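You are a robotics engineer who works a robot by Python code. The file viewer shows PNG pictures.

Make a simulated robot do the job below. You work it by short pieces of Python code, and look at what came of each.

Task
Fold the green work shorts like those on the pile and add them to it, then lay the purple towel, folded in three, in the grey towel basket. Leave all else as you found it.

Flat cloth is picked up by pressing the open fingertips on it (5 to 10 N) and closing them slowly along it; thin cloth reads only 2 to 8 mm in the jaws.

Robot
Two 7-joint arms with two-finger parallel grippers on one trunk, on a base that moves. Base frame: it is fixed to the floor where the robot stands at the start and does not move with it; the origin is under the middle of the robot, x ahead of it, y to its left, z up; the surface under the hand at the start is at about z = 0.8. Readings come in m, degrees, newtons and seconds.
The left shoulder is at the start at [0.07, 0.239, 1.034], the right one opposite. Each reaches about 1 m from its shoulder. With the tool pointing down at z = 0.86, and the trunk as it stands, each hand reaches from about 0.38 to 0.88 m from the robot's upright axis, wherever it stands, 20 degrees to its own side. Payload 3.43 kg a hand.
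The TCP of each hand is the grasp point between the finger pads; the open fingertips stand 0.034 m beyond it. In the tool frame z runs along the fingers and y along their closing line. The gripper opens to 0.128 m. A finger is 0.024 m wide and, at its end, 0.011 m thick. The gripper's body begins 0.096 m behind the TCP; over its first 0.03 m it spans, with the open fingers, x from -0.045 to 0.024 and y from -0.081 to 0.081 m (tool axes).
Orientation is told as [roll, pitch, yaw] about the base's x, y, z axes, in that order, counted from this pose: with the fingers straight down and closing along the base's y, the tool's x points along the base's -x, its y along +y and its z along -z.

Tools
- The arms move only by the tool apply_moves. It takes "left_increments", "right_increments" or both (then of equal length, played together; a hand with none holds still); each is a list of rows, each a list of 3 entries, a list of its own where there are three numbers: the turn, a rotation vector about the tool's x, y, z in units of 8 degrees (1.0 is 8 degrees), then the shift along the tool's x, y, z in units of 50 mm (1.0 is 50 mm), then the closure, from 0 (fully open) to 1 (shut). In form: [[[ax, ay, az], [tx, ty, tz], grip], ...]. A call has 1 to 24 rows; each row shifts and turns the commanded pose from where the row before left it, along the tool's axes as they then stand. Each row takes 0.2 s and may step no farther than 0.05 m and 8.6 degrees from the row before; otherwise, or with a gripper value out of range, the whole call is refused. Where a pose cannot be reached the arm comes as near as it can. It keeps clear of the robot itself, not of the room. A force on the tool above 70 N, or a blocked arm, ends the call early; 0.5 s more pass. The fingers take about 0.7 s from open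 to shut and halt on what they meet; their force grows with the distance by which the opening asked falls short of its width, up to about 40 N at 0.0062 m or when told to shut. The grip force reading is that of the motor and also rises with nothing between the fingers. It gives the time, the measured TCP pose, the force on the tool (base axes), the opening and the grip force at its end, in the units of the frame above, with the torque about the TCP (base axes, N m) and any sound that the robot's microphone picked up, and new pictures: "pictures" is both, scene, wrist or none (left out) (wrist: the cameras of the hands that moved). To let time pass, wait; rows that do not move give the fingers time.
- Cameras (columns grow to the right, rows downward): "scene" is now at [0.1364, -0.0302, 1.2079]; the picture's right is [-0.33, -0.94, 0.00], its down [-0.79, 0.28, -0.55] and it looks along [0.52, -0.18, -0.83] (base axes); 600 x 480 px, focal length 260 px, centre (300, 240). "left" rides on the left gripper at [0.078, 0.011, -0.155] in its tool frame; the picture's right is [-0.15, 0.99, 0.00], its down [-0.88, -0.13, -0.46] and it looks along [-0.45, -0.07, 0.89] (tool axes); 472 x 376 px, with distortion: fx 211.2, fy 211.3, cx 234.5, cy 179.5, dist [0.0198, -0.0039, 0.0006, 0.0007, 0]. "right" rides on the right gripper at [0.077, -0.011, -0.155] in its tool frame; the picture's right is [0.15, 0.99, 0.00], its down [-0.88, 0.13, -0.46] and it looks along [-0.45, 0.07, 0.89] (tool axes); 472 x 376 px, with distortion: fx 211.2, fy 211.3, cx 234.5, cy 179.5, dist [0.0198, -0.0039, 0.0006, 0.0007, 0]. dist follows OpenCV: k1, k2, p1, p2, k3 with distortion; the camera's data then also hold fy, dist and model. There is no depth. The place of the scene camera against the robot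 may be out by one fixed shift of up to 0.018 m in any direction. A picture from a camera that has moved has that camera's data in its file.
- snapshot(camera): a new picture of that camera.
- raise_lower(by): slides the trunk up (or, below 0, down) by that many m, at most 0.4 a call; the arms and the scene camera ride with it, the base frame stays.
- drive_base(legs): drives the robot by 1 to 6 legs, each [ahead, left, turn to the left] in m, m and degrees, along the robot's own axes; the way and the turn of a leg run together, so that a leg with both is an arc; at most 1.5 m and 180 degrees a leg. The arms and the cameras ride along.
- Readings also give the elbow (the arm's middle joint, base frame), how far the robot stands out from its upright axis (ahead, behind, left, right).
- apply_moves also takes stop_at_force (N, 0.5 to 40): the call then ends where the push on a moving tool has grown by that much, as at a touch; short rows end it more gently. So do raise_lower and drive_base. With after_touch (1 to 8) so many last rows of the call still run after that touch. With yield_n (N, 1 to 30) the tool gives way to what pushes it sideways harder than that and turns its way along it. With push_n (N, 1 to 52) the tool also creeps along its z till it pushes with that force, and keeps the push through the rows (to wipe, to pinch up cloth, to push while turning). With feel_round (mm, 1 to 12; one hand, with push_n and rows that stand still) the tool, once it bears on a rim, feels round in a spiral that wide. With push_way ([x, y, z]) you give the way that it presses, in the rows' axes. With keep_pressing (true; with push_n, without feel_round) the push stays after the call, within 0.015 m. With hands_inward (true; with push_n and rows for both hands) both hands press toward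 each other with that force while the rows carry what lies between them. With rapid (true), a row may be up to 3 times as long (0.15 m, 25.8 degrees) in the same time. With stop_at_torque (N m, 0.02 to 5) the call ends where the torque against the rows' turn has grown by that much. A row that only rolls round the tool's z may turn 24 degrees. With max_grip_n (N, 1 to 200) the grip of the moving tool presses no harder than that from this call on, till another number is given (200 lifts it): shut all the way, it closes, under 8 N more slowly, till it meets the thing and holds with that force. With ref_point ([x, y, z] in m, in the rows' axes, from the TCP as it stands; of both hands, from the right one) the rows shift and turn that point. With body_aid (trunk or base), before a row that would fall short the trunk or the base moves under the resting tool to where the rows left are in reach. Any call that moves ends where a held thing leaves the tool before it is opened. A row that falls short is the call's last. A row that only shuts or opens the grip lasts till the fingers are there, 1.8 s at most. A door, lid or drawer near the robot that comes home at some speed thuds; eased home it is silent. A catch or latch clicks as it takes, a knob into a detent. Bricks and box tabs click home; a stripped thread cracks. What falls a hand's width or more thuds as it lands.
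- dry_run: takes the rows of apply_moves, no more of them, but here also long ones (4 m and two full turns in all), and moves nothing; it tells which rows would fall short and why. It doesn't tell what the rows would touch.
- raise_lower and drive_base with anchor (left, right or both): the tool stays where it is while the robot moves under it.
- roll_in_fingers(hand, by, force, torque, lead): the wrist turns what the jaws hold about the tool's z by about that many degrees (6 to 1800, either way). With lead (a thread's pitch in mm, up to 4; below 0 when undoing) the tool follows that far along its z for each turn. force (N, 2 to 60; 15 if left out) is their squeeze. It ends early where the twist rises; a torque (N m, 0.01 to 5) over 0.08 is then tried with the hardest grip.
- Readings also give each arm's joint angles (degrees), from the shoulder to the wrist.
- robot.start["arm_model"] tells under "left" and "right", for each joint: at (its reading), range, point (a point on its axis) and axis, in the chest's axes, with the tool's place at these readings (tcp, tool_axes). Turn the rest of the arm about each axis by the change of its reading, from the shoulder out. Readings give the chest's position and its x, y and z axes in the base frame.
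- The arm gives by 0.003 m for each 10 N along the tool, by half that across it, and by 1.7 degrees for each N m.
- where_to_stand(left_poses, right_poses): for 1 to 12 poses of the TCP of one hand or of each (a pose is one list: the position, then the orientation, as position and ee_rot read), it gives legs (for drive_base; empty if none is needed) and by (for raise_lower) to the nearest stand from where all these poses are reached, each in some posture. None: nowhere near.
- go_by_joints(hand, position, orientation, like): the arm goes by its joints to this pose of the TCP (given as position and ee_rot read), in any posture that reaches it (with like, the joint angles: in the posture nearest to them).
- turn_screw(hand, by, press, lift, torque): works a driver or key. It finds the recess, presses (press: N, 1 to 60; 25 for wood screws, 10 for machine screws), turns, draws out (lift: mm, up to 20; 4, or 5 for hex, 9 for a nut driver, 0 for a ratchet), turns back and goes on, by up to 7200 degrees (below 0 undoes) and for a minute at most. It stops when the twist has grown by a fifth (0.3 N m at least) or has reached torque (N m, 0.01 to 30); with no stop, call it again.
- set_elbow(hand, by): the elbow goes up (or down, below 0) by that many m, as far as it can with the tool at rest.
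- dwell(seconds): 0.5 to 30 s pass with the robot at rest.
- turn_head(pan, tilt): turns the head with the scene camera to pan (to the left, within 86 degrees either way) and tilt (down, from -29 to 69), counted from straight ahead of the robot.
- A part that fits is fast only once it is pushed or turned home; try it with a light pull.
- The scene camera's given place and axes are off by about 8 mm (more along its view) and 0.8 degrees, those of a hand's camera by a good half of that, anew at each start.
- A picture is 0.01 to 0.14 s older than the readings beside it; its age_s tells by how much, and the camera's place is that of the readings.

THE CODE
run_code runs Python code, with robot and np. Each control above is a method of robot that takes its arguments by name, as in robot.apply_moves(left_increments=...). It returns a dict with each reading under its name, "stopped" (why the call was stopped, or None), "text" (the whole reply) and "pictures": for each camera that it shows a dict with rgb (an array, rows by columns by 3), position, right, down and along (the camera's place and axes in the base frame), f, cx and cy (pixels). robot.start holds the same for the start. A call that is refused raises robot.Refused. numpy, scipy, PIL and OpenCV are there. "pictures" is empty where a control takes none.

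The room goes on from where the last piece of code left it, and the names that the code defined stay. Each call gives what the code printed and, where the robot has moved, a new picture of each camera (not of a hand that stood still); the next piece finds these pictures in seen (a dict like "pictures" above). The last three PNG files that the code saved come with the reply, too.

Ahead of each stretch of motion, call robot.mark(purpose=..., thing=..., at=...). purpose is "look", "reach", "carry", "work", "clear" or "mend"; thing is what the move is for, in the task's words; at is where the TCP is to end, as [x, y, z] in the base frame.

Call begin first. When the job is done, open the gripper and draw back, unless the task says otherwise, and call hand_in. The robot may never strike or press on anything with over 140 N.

Request:
begin()

```text
The code runs in /workdir/runs/start0.
time_s: 0.0
left_position: [0.5535, 0.0188, 1.0262]
left_ee_rot: [0.0, 0.1, 0.0]
left_ft_force: [0.0, 0.0, 0.0]
left_moment: [0.0, 0.0, 0.0]
left_finger_gap: 0.1279
left_grasp_force: 0.0
left_joint angles: [115.5, 17.7, -89.7, 93.6, -65.3, 96.2, -102.7]
left_elbow: [0.447, 0.3391, 1.214]
right_position: [0.4254, -0.3038, 1.0225]
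right_ee_rot: [0.0, 0.0, 0.1]
right_ft_force: [0.0, 0.0, 0.0]
right_moment: [0.0, 0.0, 0.0]
right_finger_gap: 0.1279
right_grasp_force: 0.1
right_joint angles: [134.7, 58.9, -105.1, 124.4, -58.3, 97.0, -115.6]
right_elbow: [0.253, -0.59, 1.203]
trunk travel left (down, up): [-0.514, 0.426]
robot x, y, heading: [0.0002, 0.0038, 0.2]
stands out: [0.6, 0.3, 0.4, 0.67]
chest position: [0.0038, -0.0013, 1.0335]
chest axes: [[1.0, 0.0, -0.0037], [0.0, 1.0, 0.0012], [0.0037, -0.0012, 1.0]]
head pan, tilt: [-19.3, 56.1]
at 0 s; pictures: scene, right, left
```

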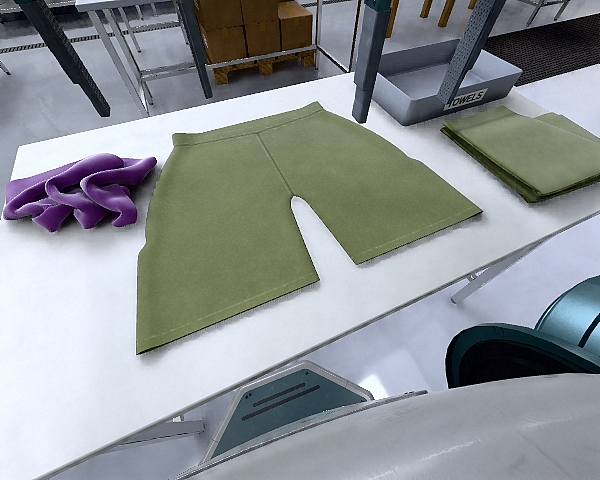

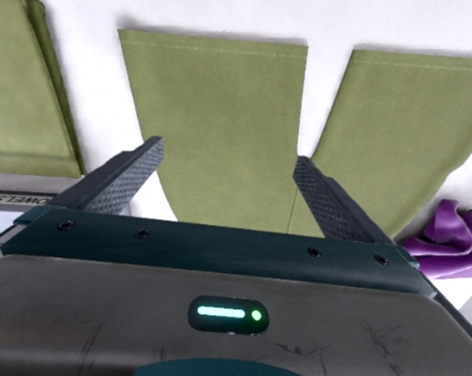

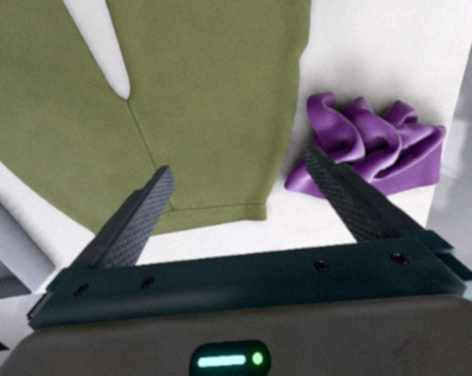

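```python
import numpy as np, cv2
from PIL import Image
S=robot.start
print(S.keys())
for k,p in S['pictures'].items():
    print(k,{a:(b if a!='rgb' else b.shape) for a,b in p.items()})
print(S['arm_model'])
def save(p,name,scale=2,crop=None):
    im=p['rgb'] if isinstance(p,dict) else p
    if crop is not None:
        x0,y0,x1,y1=crop; im=im[y0:y1,x0:x1]
    im=cv2.resize(im,None,fx=scale,fy=scale,interpolation=cv2.INTER_CUBIC)
    Image.fromarray(im).save(name)
save(S['pictures']['scene'],'a.png',2)
save(S['pictures']['scene'],'b.png',5,(400,20,600,240))
save(S['pictures']['left'],'c.png',4,(260,60,472,240))
```

```text
dict_keys(['stopped', 'text', 'time_s', 'left_position', 'left_ee_rot', 'left_ft_force', 'left_moment', 'left_finger_gap', 'left_grasp_force', 'left_joint angles', 'left_elbow', 'right_position', 'right_ee_rot', 'right_ft_force', 'right_moment', 'right_finger_gap', 'right_grasp_force', 'right_joint angles', 'right_elbow', 'trunk travel left (down, up)', 'robot x, y, heading', 'stands out', 'chest position', 'chest axes', 'head pan, tilt', 'pictures', 'arm_model'])
scene {'position': array([ 0.1364, -0.0302,  1.2079]), 'right': array([-3.308e-01, -9.437e-01,  1.000e-04]), 'down': array([-0.7855,  0.2753, -0.5543]), 'along': array([ 0.5231, -0.1834, -0.8323]), 'f': 260.3, 'cx': 300.0, 'cy': 240.0, 'age_s': 0.042, 'rgb': (480, 600, 3)}
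right {'position': array([ 0.3481, -0.3151,  1.1783]), 'right': array([-1.471e-01,  9.891e-01, -1.000e-04]), 'down': array([0.8812, 0.1311, 0.4543]), 'along': array([ 0.4493,  0.0668, -0.8909]), 'f': 211.2, 'cx': 234.5, 'cy': 179.5, 'fy': 211.3, 'dist': array([ 0.0198, -0.0039,  0.0006,  0.0007,  0.    ]), 'model': 'radial', 'age_s': 0.024, 'rgb': (376, 472, 3)}
left {'position': array([0.4769, 0.0304, 1.1822]), 'right': array([0.1474, 0.9891, 0.    ]), 'down': array([ 0.8816, -0.1314,  0.4534]), 'along': array([ 0.4484, -0.0669, -0.8914]), 'f': 211.2, 'cx': 234.5, 'cy': 179.5, 'fy': 211.3, 'dist': array([ 0.0198, -0.0039,  0.0006,  0.0007,  0.    ]), 'model': 'radial', 'age_s': 0.054, 'rgb': (376, 472, 3)}
{'left': {'at': [115.5, 17.71, -89.71, 93.59, -65.26, 96.23, -102.72], 'range': [[-66.0, 170.0], [-23.0, 147.0], [-147.0, 147.0], [2.0, 144.0], [-164.0, 164.0], [-115.0, 115.0], [-172.0, 172.0]], 'point': [[0.0662, 0.1646, 0.0004], [0.0662, 0.2407, 0.0003], [0.1765, 0.2799, 0.0534], [0.4427, 0.3402, 0.1817], [0.4947, 0.2437, 0.2075], [0.5445, 0.0218, 0.233], [0.5448, 0.0217, 0.178]], 'axis': [[0.0, -1.0, 0.0012], [-0.4339, 0.0011, 0.901], [-0.8583, -0.3047, -0.4129], [0.4353, -0.006, -0.9003], [-0.2176, 0.9696, -0.1117], [0.9756, 0.2196, 0.0053], [-0.0058, 0.0018, 1.0]], 'slides': [False, False, False, False, False, False, False], 'tcp': [0.5459, 0.0213, -0.003], 'tool_axes': [[-1.0, 0.0007, -0.0059], [0.0007, 1.0, -0.0018], [0.0058, -0.0018, -1.0]]}, 'right': {'at': [134.72, 58.85, -105.09, 124.37, -58.31, 96.98, -115.65], 'range': [[-66.0, 170.0], [-23.0, 147.0], [-147.0, 147.0], [2.0, 144.0], [-164.0, 164.0], [-115.0, 115.0], [-172.0, 172.0]], 'point': [[0.0662, -0.162, 0.0008], [0.0662, -0.2382, 0.0009], [0.1132, -0.3481, 0.048], [0.2481, -0.5883, 0.1709], [0.3183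, -0.5057, 0.2013], [0.4162, -0.3007, 0.2292], [0.4166, -0.3008, 0.1742]], 'axis': [[0.0, -1.0, 0.0012], [0.7063, -0.0009, -0.7079], [0.3662, -0.8554, 0.3664], [-0.5242, 0.1357, 0.8407], [0.4279, 0.8955, 0.1222], [-0.9019, 0.4319, -0.0072], [0.0068, -0.0024, -1.0]], 'slides': [False, False, False, False, False, False, False], 'tcp': [0.4178, -0.3013, -0.0068], 'tool_axes': [[-1.0, -0.001, -0.0068], [-0.001, 1.0, -0.0024], [0.0068, -0.0024, -1.0]]}}
at 0 s; pictures: a.png, b.png, c.png
```

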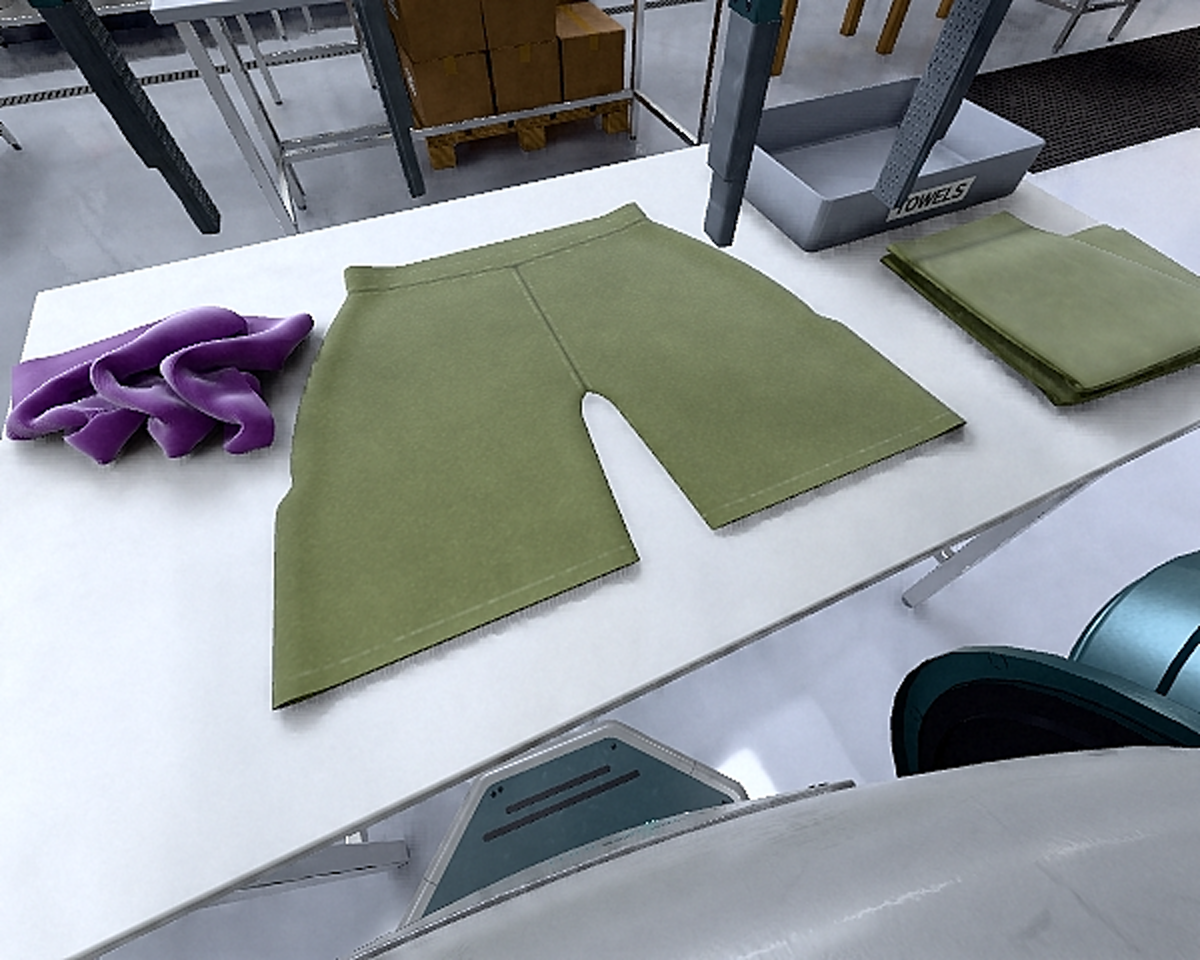

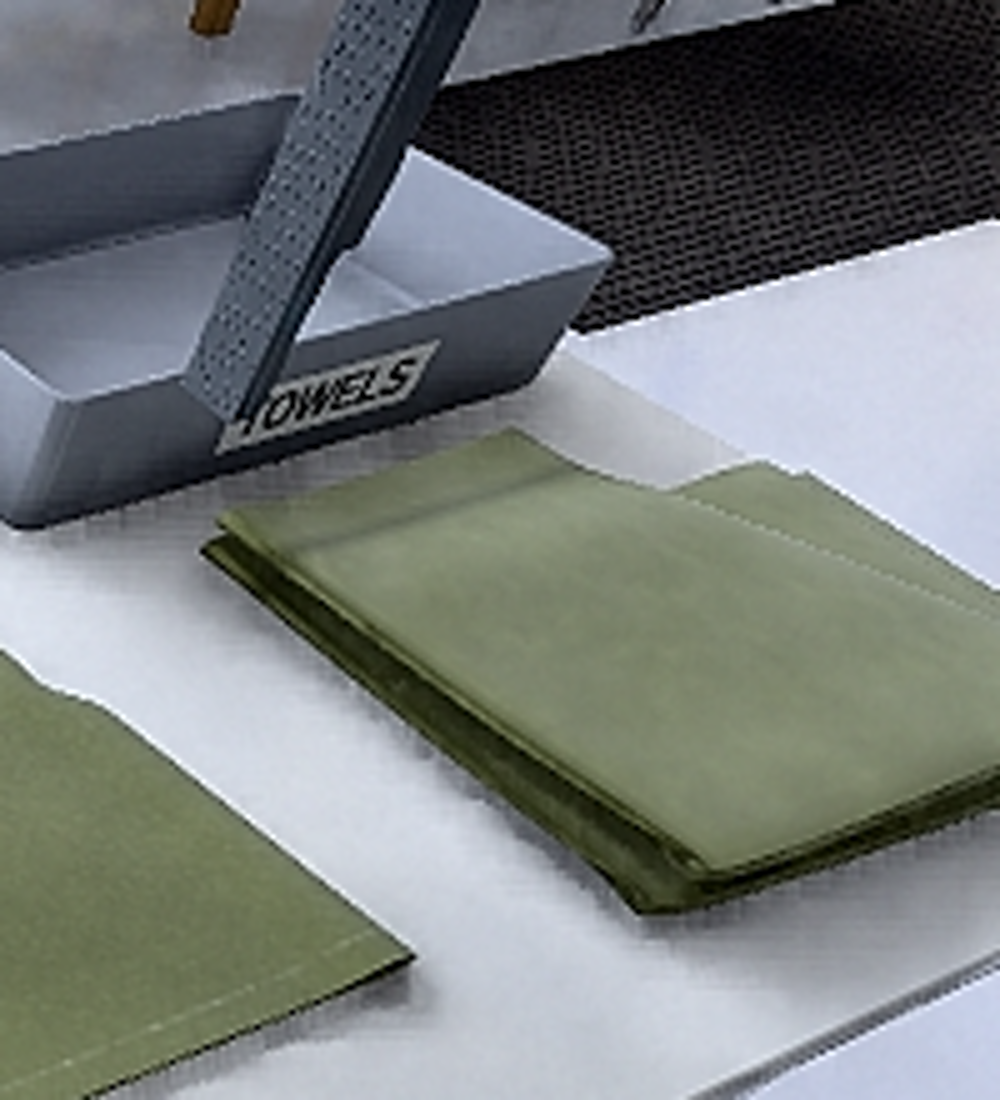

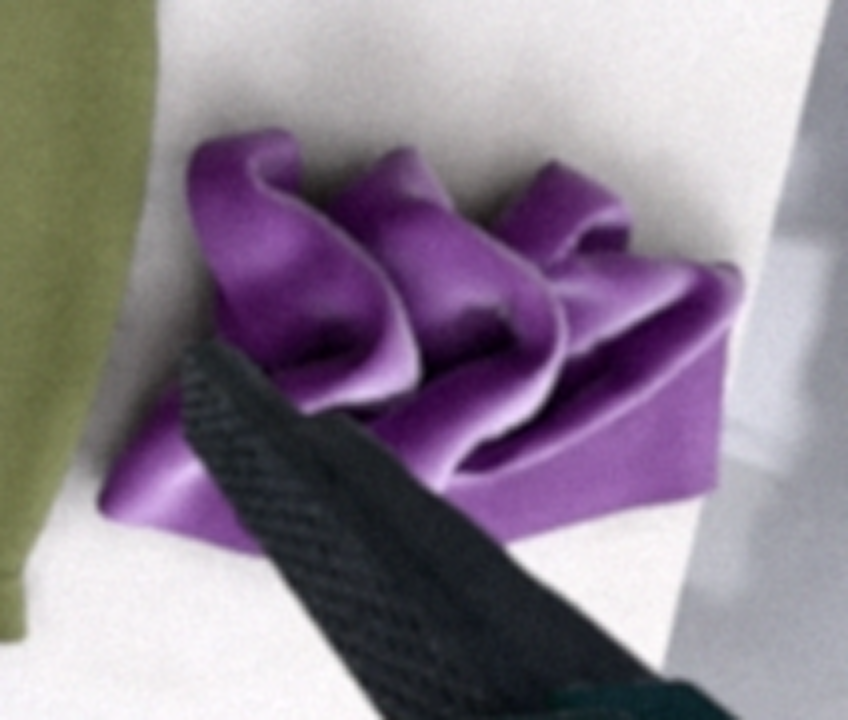

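```python
from scipy.spatial.transform import Rotation as Rot
def proj(p,P):
    P=np.asarray(P,float); d=P-p['position']
    x=d@p['right']; y=d@p['down']; z=d@p['along']
    z=np.where(z<1e-3,np.nan,z)
    x=x/z;y=y/z
    if 'dist' in p:
        k1,k2,p1,p2,k3=p['dist']; r2=x*x+y*y
        f=1+k1*r2+k2*r2**2+k3*r2**3
        x,y=x*f+2*p1*x*y+p2*(r2+2*x*x), y*f+p1*(r2+2*y*y)+2*p2*x*y
        x=np.where(r2>4,np.nan,x)
    return np.stack([x*p['f']+p['cx'],y*p.get('fy',p['f'])+p['cy']],-1)
def ray(p,u,v):
    if 'dist' in p:
        K=np.array([[p['f'],0,p['cx']],[0,p['fy'],p['cy']],[0,0,1]])
        x,y=cv2.undistortPoints(np.array([[[u,v]]],float),K,np.array(p['dist'])).ravel()
    else:
        x=(u-p['cx'])/p['f'];y=(v-p['cy'])/p['f']
    d=x*p['right']+y*p['down']+p['along']
    return d/np.linalg.norm(d)
def bp(p,u,v,z):
    d=ray(p,u,v); return p['position']+d*(z-p['position'][2])/d[2]
def tri(obs):
    A=np.zeros((3,3));b=np.zeros(3)
    for p,u,v in obs:
        d=ray(p,u,v);M=np.eye(3)-np.outer(d,d);A+=M;b+=M@p['position']
    X=np.linalg.solve(A,b)
    return X,[np.round(proj(p,X)-[u,v],1) for p,u,v in obs]
def ortho(p,z,xr=(0.15,0.9),yr=(-1.0,0.5),ppm=800,grid=0.1,name=None):
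    xs=np.arange(xr[1],xr[0],-1/ppm); ys=np.arange(yr[1],yr[0],-1/ppm)
    Y,X=np.meshgrid(ys,xs)
    uv=proj(p,np.stack([X,Y,np.full_like(X,z)],-1))
    uv=np.nan_to_num(uv,nan=-100).astype(np.float32)
    im=cv2.remap(p['rgb'],uv[...,0],uv[...,1],cv2.INTER_CUBIC)
    if grid:
        ov=im.copy()
        for x in np.arange(np.ceil(xr[0]/grid)*grid,xr[1],grid):
            r=int(round((xr[1]-x)*ppm)); cv2.line(ov,(0,r),(im.shape[1],r),(255,0,0),1)
        for y in np.arange(np.ceil(yr[0]/grid)*grid,yr[1],grid):
            c=int(round((yr[1]-y)*ppm)); cv2.line(ov,(c,0),(c,im.shape[0]),(255,0,0),1)
        im=cv2.addWeighted(im,0.7,ov,0.3,0)
        for x in np.arange(np.ceil(xr[0]/grid)*grid,xr[1],grid):
            r=int(round((xr[1]-x)*ppm)); cv2.putText(im,'%.2f'%x,(2,r-2),0,0.4,(255,0,0),1)
        for y in np.arange(np.ceil(yr[0]/grid)*grid,yr[1],grid):
            c=int(round((yr[1]-y)*ppm)); cv2.putText(im,'%.2f'%y,(c+2,12),0,0.4,(255,0,0),1)
    if name: Image.fromarray(im).save(name)
    return im
P0=S['pictures']
# height of table by triangulation
print('crotch',tri([(P0['scene'],294,196),(P0['left'],127,99)]))
print('waist L',tri([(P0['scene'],172.5,134),(P0['left'],266,220)]))
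print('hem R out',tri([(P0['scene'],482.5,211),(P0['right'],118,29)]))
print('hem R in',tri([(P0['scene'],357,264),(P0['right'],307,45)]))
print('hem L in',tri([(P0['scene'],319,279),(P0['right'],353,50)]))
robot.mark(purpose='look',thing='pile of folded shorts and towel basket',at=[0.4254,-0.3038,1.0225])
r=robot.turn_head(pan=-55,tilt=50)
P1=r['pictures']['scene']
save(P1,'a.png',2)
ortho(P0['scene'],0.8,name='b.png')
ortho(P1,0.8,yr=(-1.2,0.1),name='c.png')
```

```text
crotch (array([ 0.48979742, -0.14384902,  0.81677613]), [array([ 1.3, -1.1]), array([ 2. , -0.9])])
waist L (array([0.74253484, 0.06177596, 0.84422748]), [array([ 3.4, -1.6]), array([ 4. , -1.6])])
hem R out (array([ 0.32508199, -0.47918713,  0.81773857]), [array([3.4, 0.4]), array([3.5, 4.1])])
hem R in (array([ 0.30456128, -0.20536475,  0.79743224]), [array([4.8, 2.6]), array([2.4, 6.2])])
hem L in (array([ 0.30059614, -0.13150363,  0.79361183]), [array([4.9, 3.2]), array([2.4, 6.2])])
at 1 s; pictures: scene, a.png, b.png, c.png
```

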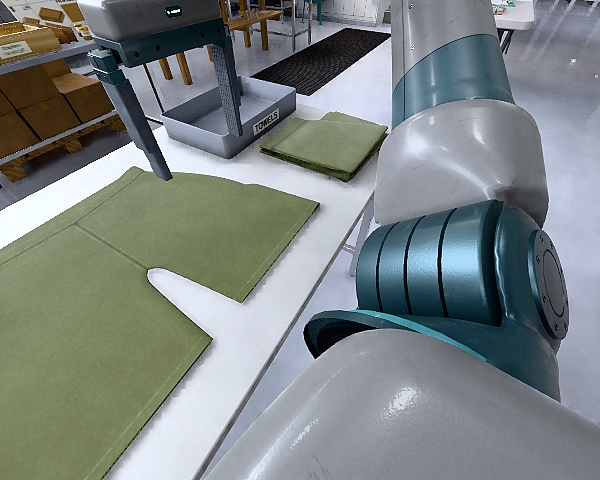

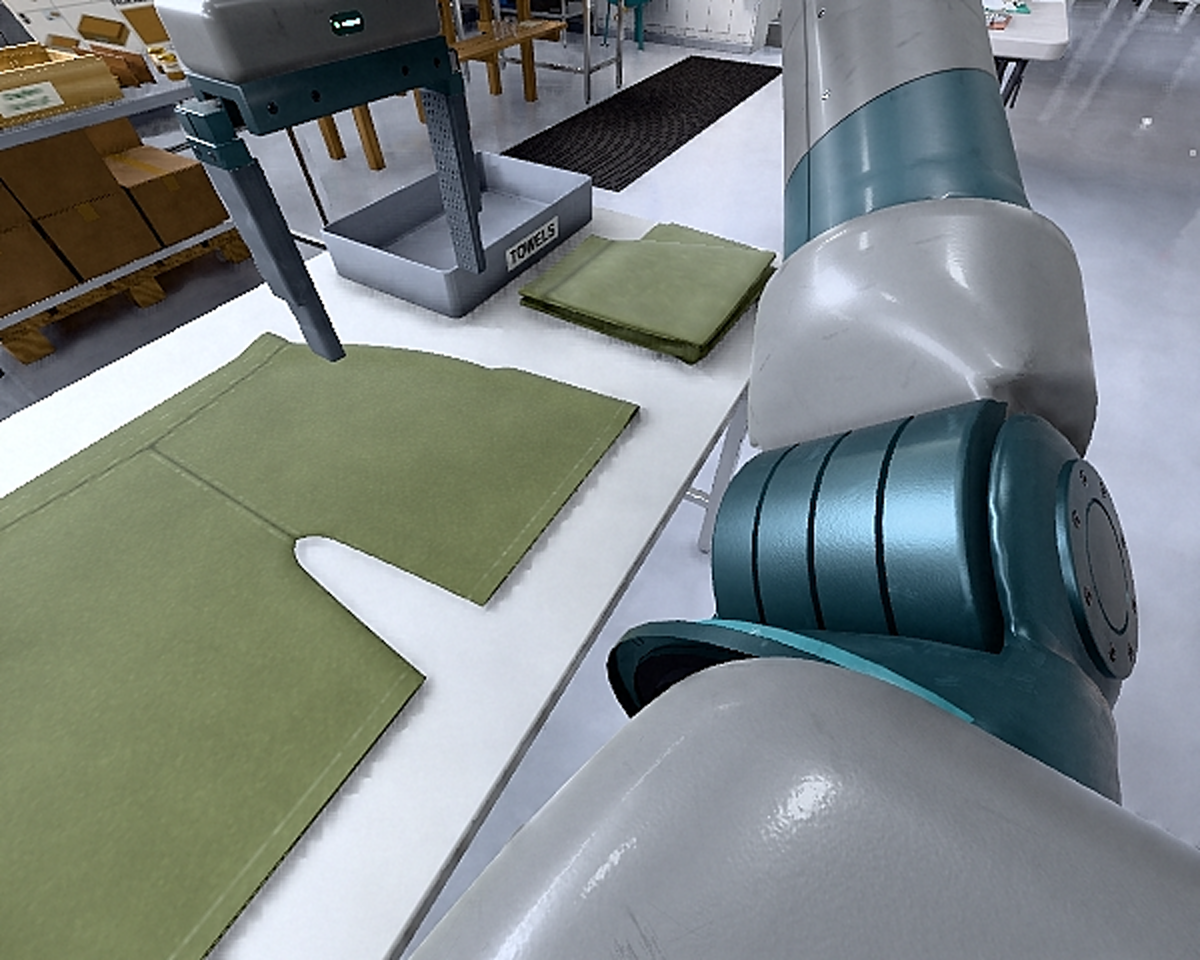

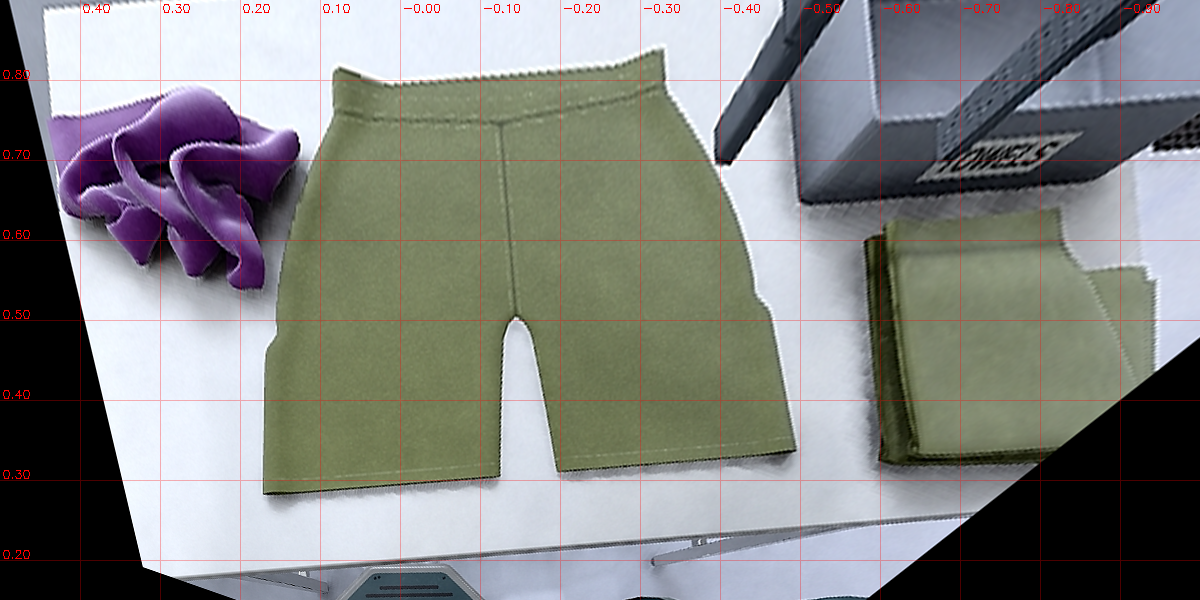

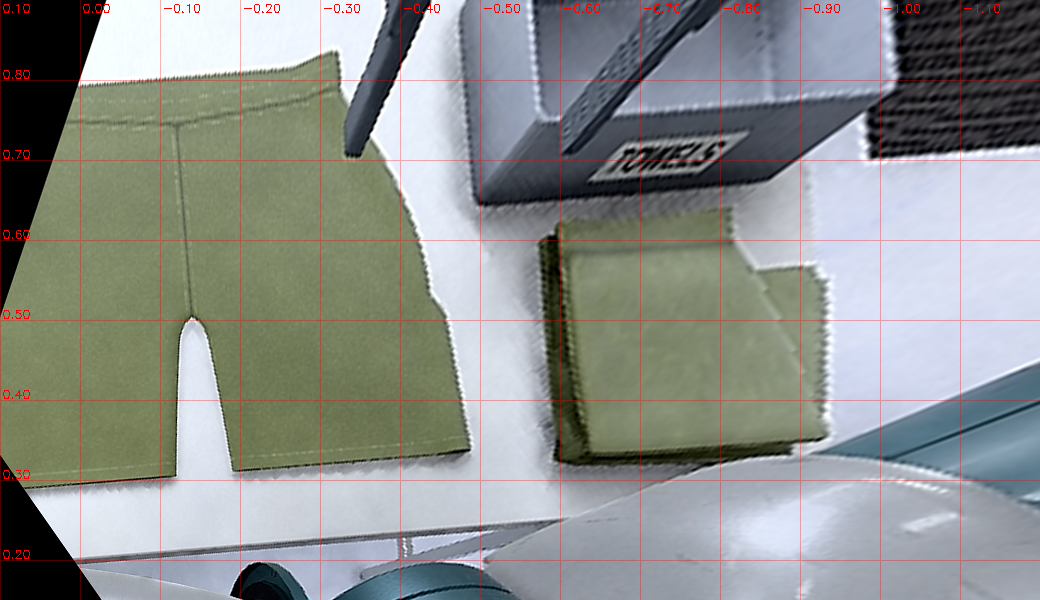

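```python
save(P1,'a.png',8,(250,95,400,195))
save(P0['right'],'b.png',5,(0,0,140,220))
ortho(P0['right'],0.81,xr=(0.2,0.9),yr=(-0.95,0.3),name='c.png')
```

```text
at 1 s; pictures: a.png, b.png, c.png
```

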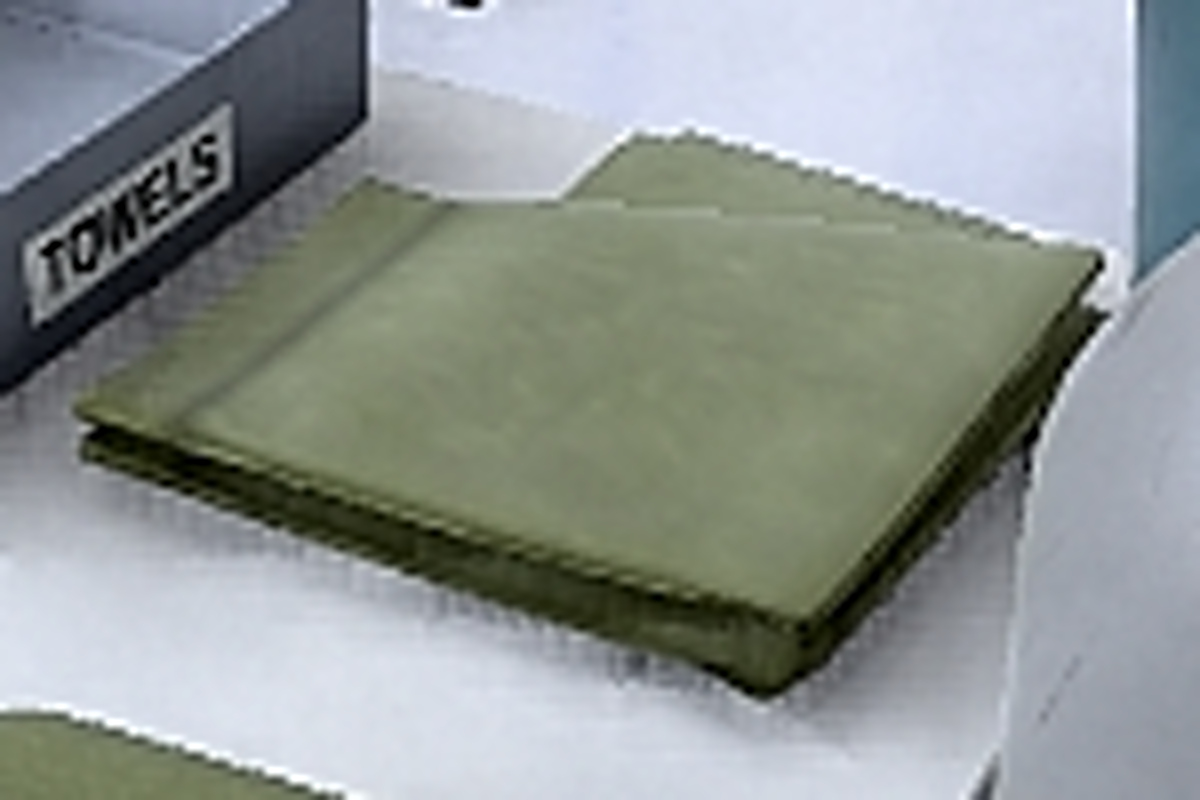

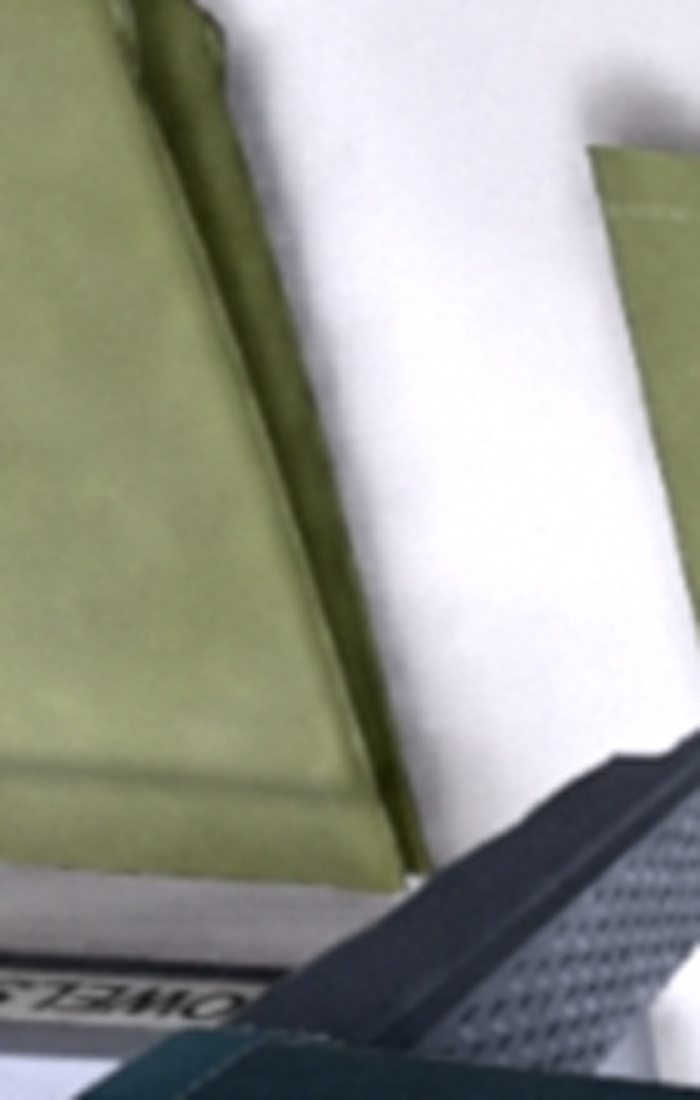

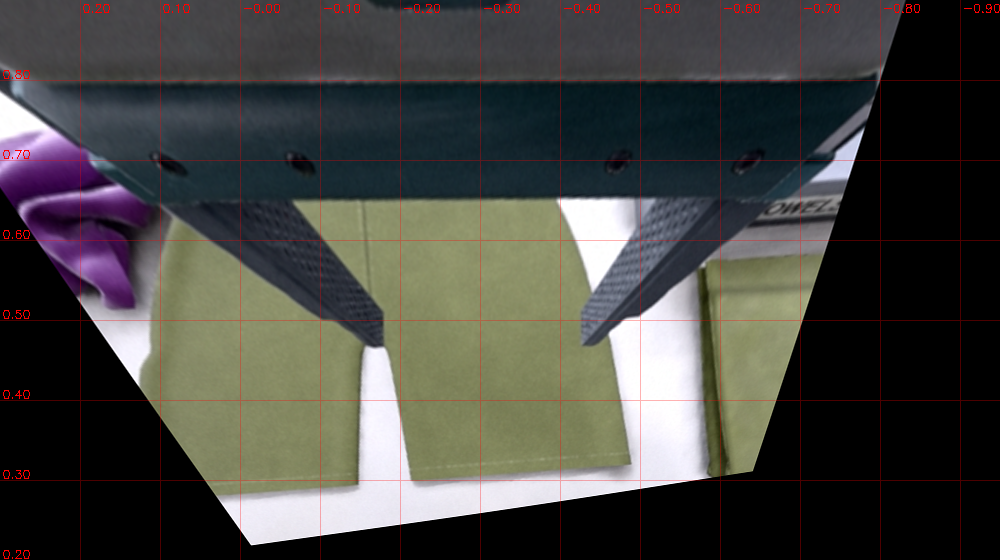

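```python
def zoom(p,crop,scale,name=None,step=10,marks=()):
    im=p['rgb'] if isinstance(p,dict) else p
    x0,y0,x1,y1=crop
    z=cv2.resize(im[y0:y1,x0:x1],None,fx=scale,fy=scale,interpolation=cv2.INTER_CUBIC)
    for u in range((x0//step+1)*step,x1,step):
        c=int((u-x0+0.5)*scale); cv2.line(z,(c,0),(c,6),(255,0,0),1)
        if u%(2*step)==0: cv2.putText(z,str(u),(c-12,18),0,0.4,(255,0,0),1)
    for v in range((y0//step+1)*step,y1,step):
        c=int((v-y0+0.5)*scale); cv2.line(z,(0,c),(6,c),(255,0,0),1)
        if v%(2*step)==0: cv2.putText(z,str(v),(8,c+4),0,0.4,(255,0,0),1)
    for m in marks:
        if np.all(np.isfinite(m)): cv2.circle(z,(int((m[0]-x0+0.5)*scale),int((m[1]-y0+0.5)*scale)),3,(255,255,0),1)
    if name: Image.fromarray(z).save(name)
    return z
def Rtool(rpy):
    R0=np.diag([-1.,1,-1])
    return Rot.from_euler('xyz',rpy,degrees=True).as_matrix()@R0
def tips(pos,rpy,gap):
    R=Rtool(rpy); out=[]
    for s in(-1,1):
        for dx in(-0.012,0.012):
            for dy in(0,0.011):
                out.append(np.array(pos)+R@np.array([dx,s*(gap/2+dy),0.034]))
    return np.array(out)
TL=tips(S['left_position'],S['left_ee_rot'],0.1279);TR=tips(S['right_position'],S['right_ee_rot'],0.1279)
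zoom(P0['scene'],(70,60,240,150),6,'a.png',marks=proj(P0['scene'],TL))
zoom(P0['scene'],(330,70,480,140),7,'b.png',marks=proj(P0['scene'],TR))
a=zoom(P0['left'],(140,130,340,240),5,marks=proj(P0['left'],TL))
b=zoom(P0['right'],(130,110,330,220),5,marks=proj(P0['right'],TR))
Image.fromarray(np.vstack([a,b])).save('c.png')
```

```text
at 1 s; pictures: a.png, b.png, c.png
```

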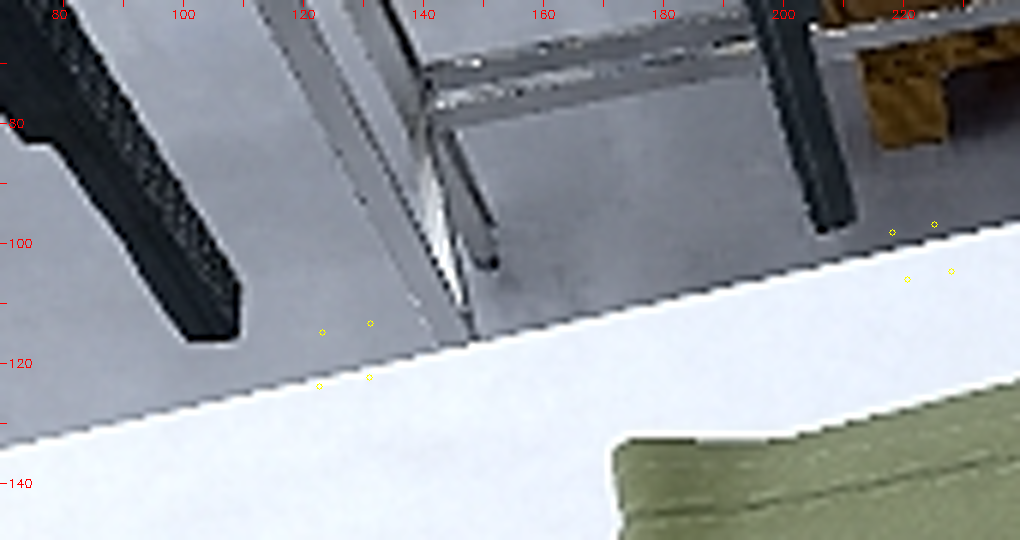

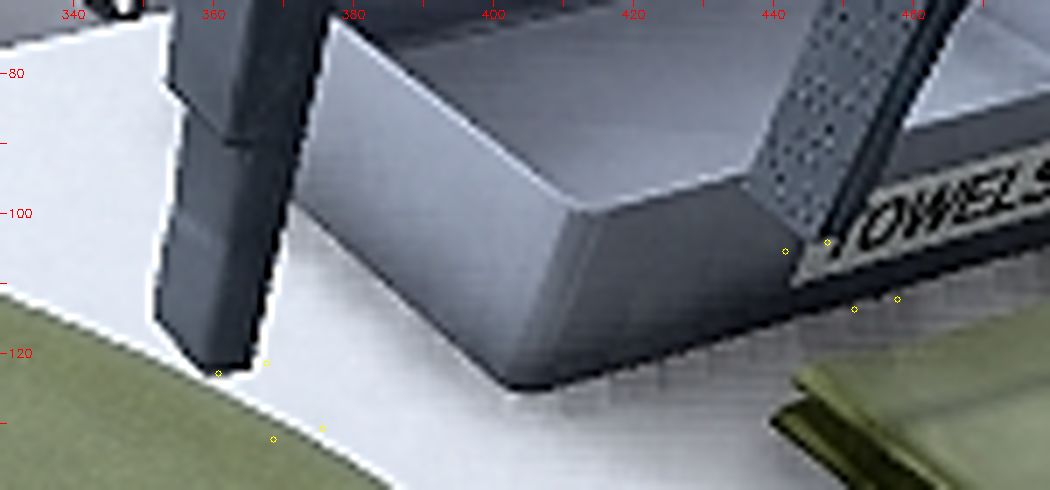

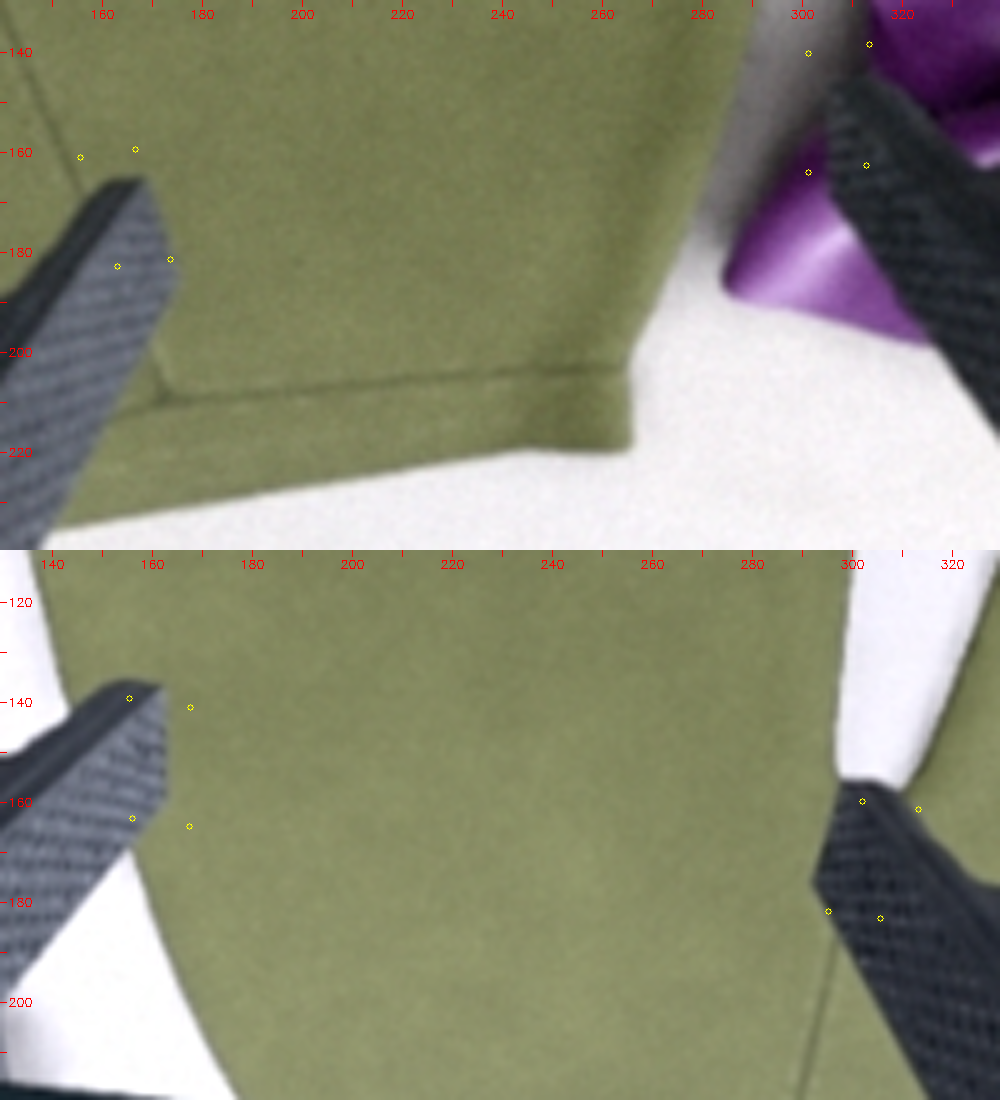

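```python
def patches(items,name,half=12,scale=9,cols=5):
    tiles=[]
    for lab,p,u,v in items:
        im=p['rgb']; M=np.array([[scale,0,-(u-half)*scale],[0,scale,-(v-half)*scale]],float)
        z=cv2.warpAffine(im,M,(2*half*scale,2*half*scale),flags=cv2.INTER_CUBIC)
        c=half*scale
        cv2.circle(z,(c,c),2,(255,0,0),-1)
        for k in(-10,-5,5,10):
            cv2.circle(z,(c+k*scale,c),1,(255,0,0),-1);cv2.circle(z,(c,c+k*scale),1,(255,0,0),-1)
        cv2.putText(z,'%s %.1f,%.1f'%(lab,u,v),(2,12),0,0.42,(255,0,0),1)
        tiles.append(np.pad(z,((1,1),(1,1),(0,0))))
    while len(tiles)%cols: tiles.append(np.zeros_like(tiles[0]))
    Image.fromarray(np.vstack([np.hstack(tiles[i:i+cols]) for i in range(0,len(tiles),cols)])).save(name)
s0,l0,r0=P0['scene'],P0['left'],P0['right']
it=[('s0 crotch',s0,294,196),('s1 crotch',P1,148.5,269.5),('l crotch',l0,127,99),
('s0 seamT',s0,257,133),('s1 seamT',P1,75,224),('l seamT',l0,173,210),
('s0 wL',s0,172.5,133.5),('l wL',l0,266,220),
('s0 hRo',s0,482.5,211),('s1 hRo',P1,319,203),('r hRo',r0,118,29),
('s0 hRi',s0,357,264),('s1 hRi',P1,241,302),('r hRi',r0,307,45),
('s0 hLi',s0,319,279),('s1 hLi',P1,212,338),('r hLi',r0,353,50),
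('s0 wR',s0,317,101),('s1 wR',P1,134,166),('s0 hLo',s0,136.5,354),
('s0 pile',s0,443,124),('s1 pile',P1,259,146),('r pile',r0,80,177),
('s0 notchL',s0,146,242),('l notchL',l0,307,48)]
patches(it,'a.png')
```

```text
at 1 s; pictures: a.png
```

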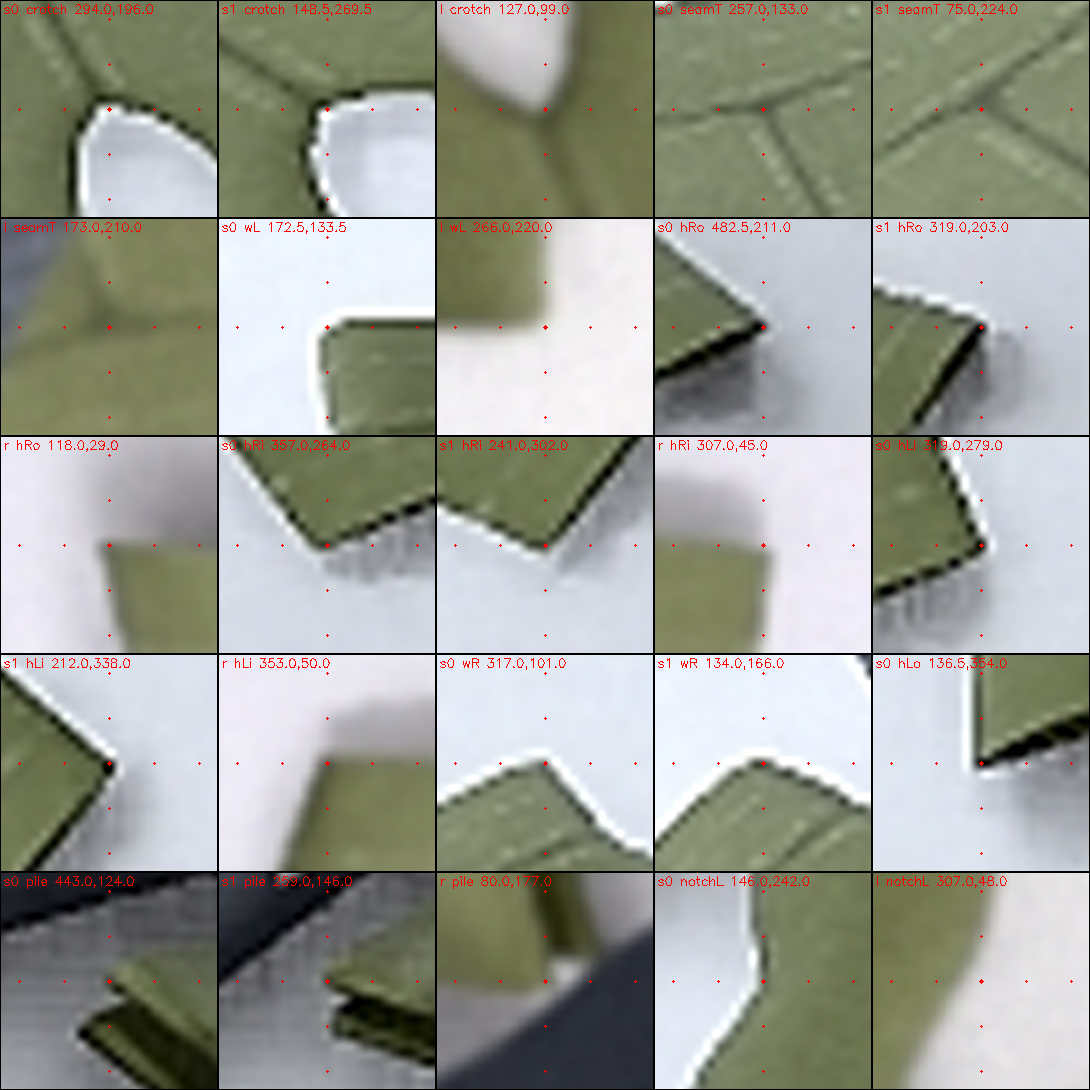

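```python
from scipy.optimize import least_squares
def corr(p,cam,par=None):
    par=CAL if par is None else par
    q=dict(p); Rc=np.stack([p['right'],p['down'],p['along']],1)
    U,_,Vt=np.linalg.svd(Rc); Rc=U@Vt
    c=par[cam]
    pos=p['position']+Rc@c[0:3]
    if cam=='scene': pos=pos+c[6:9]
    Rn=Rc@Rot.from_rotvec(c[3:6]).as_matrix()
    q['position']=pos;q['right'],q['down'],q['along']=Rn.T
    return q
def tip(pos,rpy,gap,s,dx,dy): return np.array(pos)+Rtool(rpy)@np.array([dx,s*(gap/2+dy),0.034])
Lp=(S['left_position'],S['left_ee_rot'],0.1279);Rp=(S['right_position'],S['right_ee_rot'],0.1279)
known=[('scene',s0,tip(*Lp,1,.012,0),109,116),('scene',s0,tip(*Lp,1,.012,.011),101,116.3),('scene',s0,tip(*Lp,1,-.012,0),109.5,107),
('scene',s0,tip(*Lp,-1,.012,0),205.5,98.3),('scene',s0,tip(*Lp,-1,.012,.011),212,97),
('scene',s0,tip(*Rp,1,.012,0),365.5,122),('scene',s0,tip(*Rp,1,.012,.011),359.5,123.5),('scene',s0,tip(*Rp,1,-.012,.011),351.5,115),
('scene',s0,tip(*Rp,-1,.012,0),445.5,104.5),('scene',s0,tip(*Rp,-1,-.012,0),436,95.5),
('left',l0,tip(*Lp,-1,.012,0),168.7,165),('left',l0,tip(*Lp,-1,-.012,0),175.7,187),('left',l0,tip(*Lp,1,.012,0),305,145.5),('left',l0,tip(*Lp,1,-.012,0),305,168.5),
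('right',r0,tip(*Rp,-1,.012,0),162.8,136.5),('right',r0,tip(*Rp,-1,-.012,0),163,160),('right',r0,tip(*Rp,1,.012,0),297.5,155.3),('right',r0,tip(*Rp,1,-.012,0),291.8,176.5)]
feat={'crotch':[('scene',s0,293.3,195),('scene',P1,147.8,268.8),('left',l0,127,100)],
'seamT':[('scene',s0,256.8,132.6),('scene',P1,75.3,223),('left',l0,172.3,209.7)],
'wL':[('scene',s0,172,132.8),('left',l0,266.3,220)],
'hRo':[('scene',s0,482.6,210.4),('scene',P1,319,202.5),('right',r0,117,28.4)],
'hRi':[('scene',s0,356,264.3),('scene',P1,240.8,302.6),('right',r0,307.8,45.4)],
'hLi':[('scene',s0,319.4,279),('scene',P1,212.4,338),('right',r0,352.7,49.2)],
'pile':[('scene',s0,442.8,123.8),('scene',P1,259,145.8),('right',r0,80,178)]}
names=list(feat)
def unpack(x):
    par={'scene':x[0:9],'left':x[9:15],'right':x[15:21]}
    return par,x[21],x[22:].reshape(-1,3)
def res(x):
    par,zs,X=unpack(x); r=[]
    for cam,p,Pt,u,v in known: r+=list((proj(corr(p,cam,par),Pt)-[u,v])/0.8)
    for n,Xi in zip(names,X):
        for cam,p,u,v in feat[n]: r+=list((proj(corr(p,cam,par),Xi)-[u,v])/0.5)
        if n in('crotch','seamT','hRi','hLi'): r.append((Xi[2]-zs)/0.0015)
        if n=='hRo': r.append((Xi[2]-zs)/0.005)
    r+=list(x[0:3]/0.006)+list(x[3:6]/0.01)+list(x[6:9]/0.011)
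    for o in(9,15): r+=list(x[o:o+3]/0.003)+list(x[o+3:o+6]/0.006)
    return np.array(r)
x0=np.r_[np.zeros(21),0.8,np.concatenate([bp(s0,feat[n][0][2],feat[n][0][3],0.8) for n in names])]
sol=least_squares(res,x0,x_scale=0.01)
CAL,zs,X=unpack(sol.x)
np.set_printoptions(precision=4,suppress=True,linewidth=150)
print(CAL,zs);print(dict(zip(names,X)));print(np.round(sol.fun,1))
cov=np.linalg.inv(sol.jac.T@sol.jac);print('sd z',np.sqrt(cov[21,21]))
ortho(corr(s0,'scene'),zs,name='a.png')
ortho(corr(P1,'scene'),zs+0.02,xr=(0.2,0.9),yr=(-1.0,-0.4),ppm=1400,grid=0.05,name='b.png')
ortho(corr(l0,'left'),zs,xr=(0.3,0.9),yr=(-0.4,0.5),ppm=1200,name='c.png')
```

```text
{'scene': array([ 0.0006, -0.0024,  0.0064, -0.0049,  0.0038,  0.0091, -0.0026, -0.0139, -0.0106]), 'left': array([-0.0018, -0.0046,  0.002 ,  0.002 , -0.0045, -0.0018]), 'right': array([ 0.0033,  0.004 ,  0.0001, -0.0025,  0.003 ,  0.0051])} 0.8039536665597355
{'crotch': array([ 0.4881, -0.1572,  0.8032]), 'seamT': array([ 0.7124, -0.1416,  0.8051]), 'wL': array([0.7557, 0.0519, 0.8213]), 'hRo': array([ 0.3228, -0.4845,  0.8068]), 'hRi': array([ 0.3022, -0.205 ,  0.8034]), 'hLi': array([ 0.2977, -0.1368,  0.8038]), 'pile': array([ 0.5726, -0.5733,  0.8183])}
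[ 0.6 -0.7 -0.4  0.9  0.8 -0.9 -1.  -0.2  0.4 -0.3  1.   0.4 -0.7  0.6 -0.6 -0.8  0.6 -0.3 -0.3  0.5  0.4 -0.8  0.2 -1.  -0.1 -0.1 -0.1  0.9  0.2
 -0.2  0.3  0.6  0.3 -0.6 -0.8  0.6 -0.3  0.  -0.4  0.7 -1.   0.4 -0.5  1.  -0.1  0.2  0.1  1.1  0.   0.7 -0.5  0.3 -0.5  0.2 -0.2  0.3  0.1 -0.3
 -0.   0.1  0.6 -0.4  0.1  0.4 -0.6  0.3  0.  -0.4  0.   0.3 -0.  -0.3  0.1  0.1 -0.1  0.  -0.4 -0.2  0.6 -0.2 -0.1  0.1 -0.4  1.1 -0.5  0.4  0.9
 -0.2 -1.3 -1.  -0.6 -1.5  0.7  0.3 -0.7 -0.3  1.1  1.3  0.  -0.4  0.5  0.8]
sd z 0.0017204216079210659
at 1 s; pictures: a.png, b.png, c.png
```

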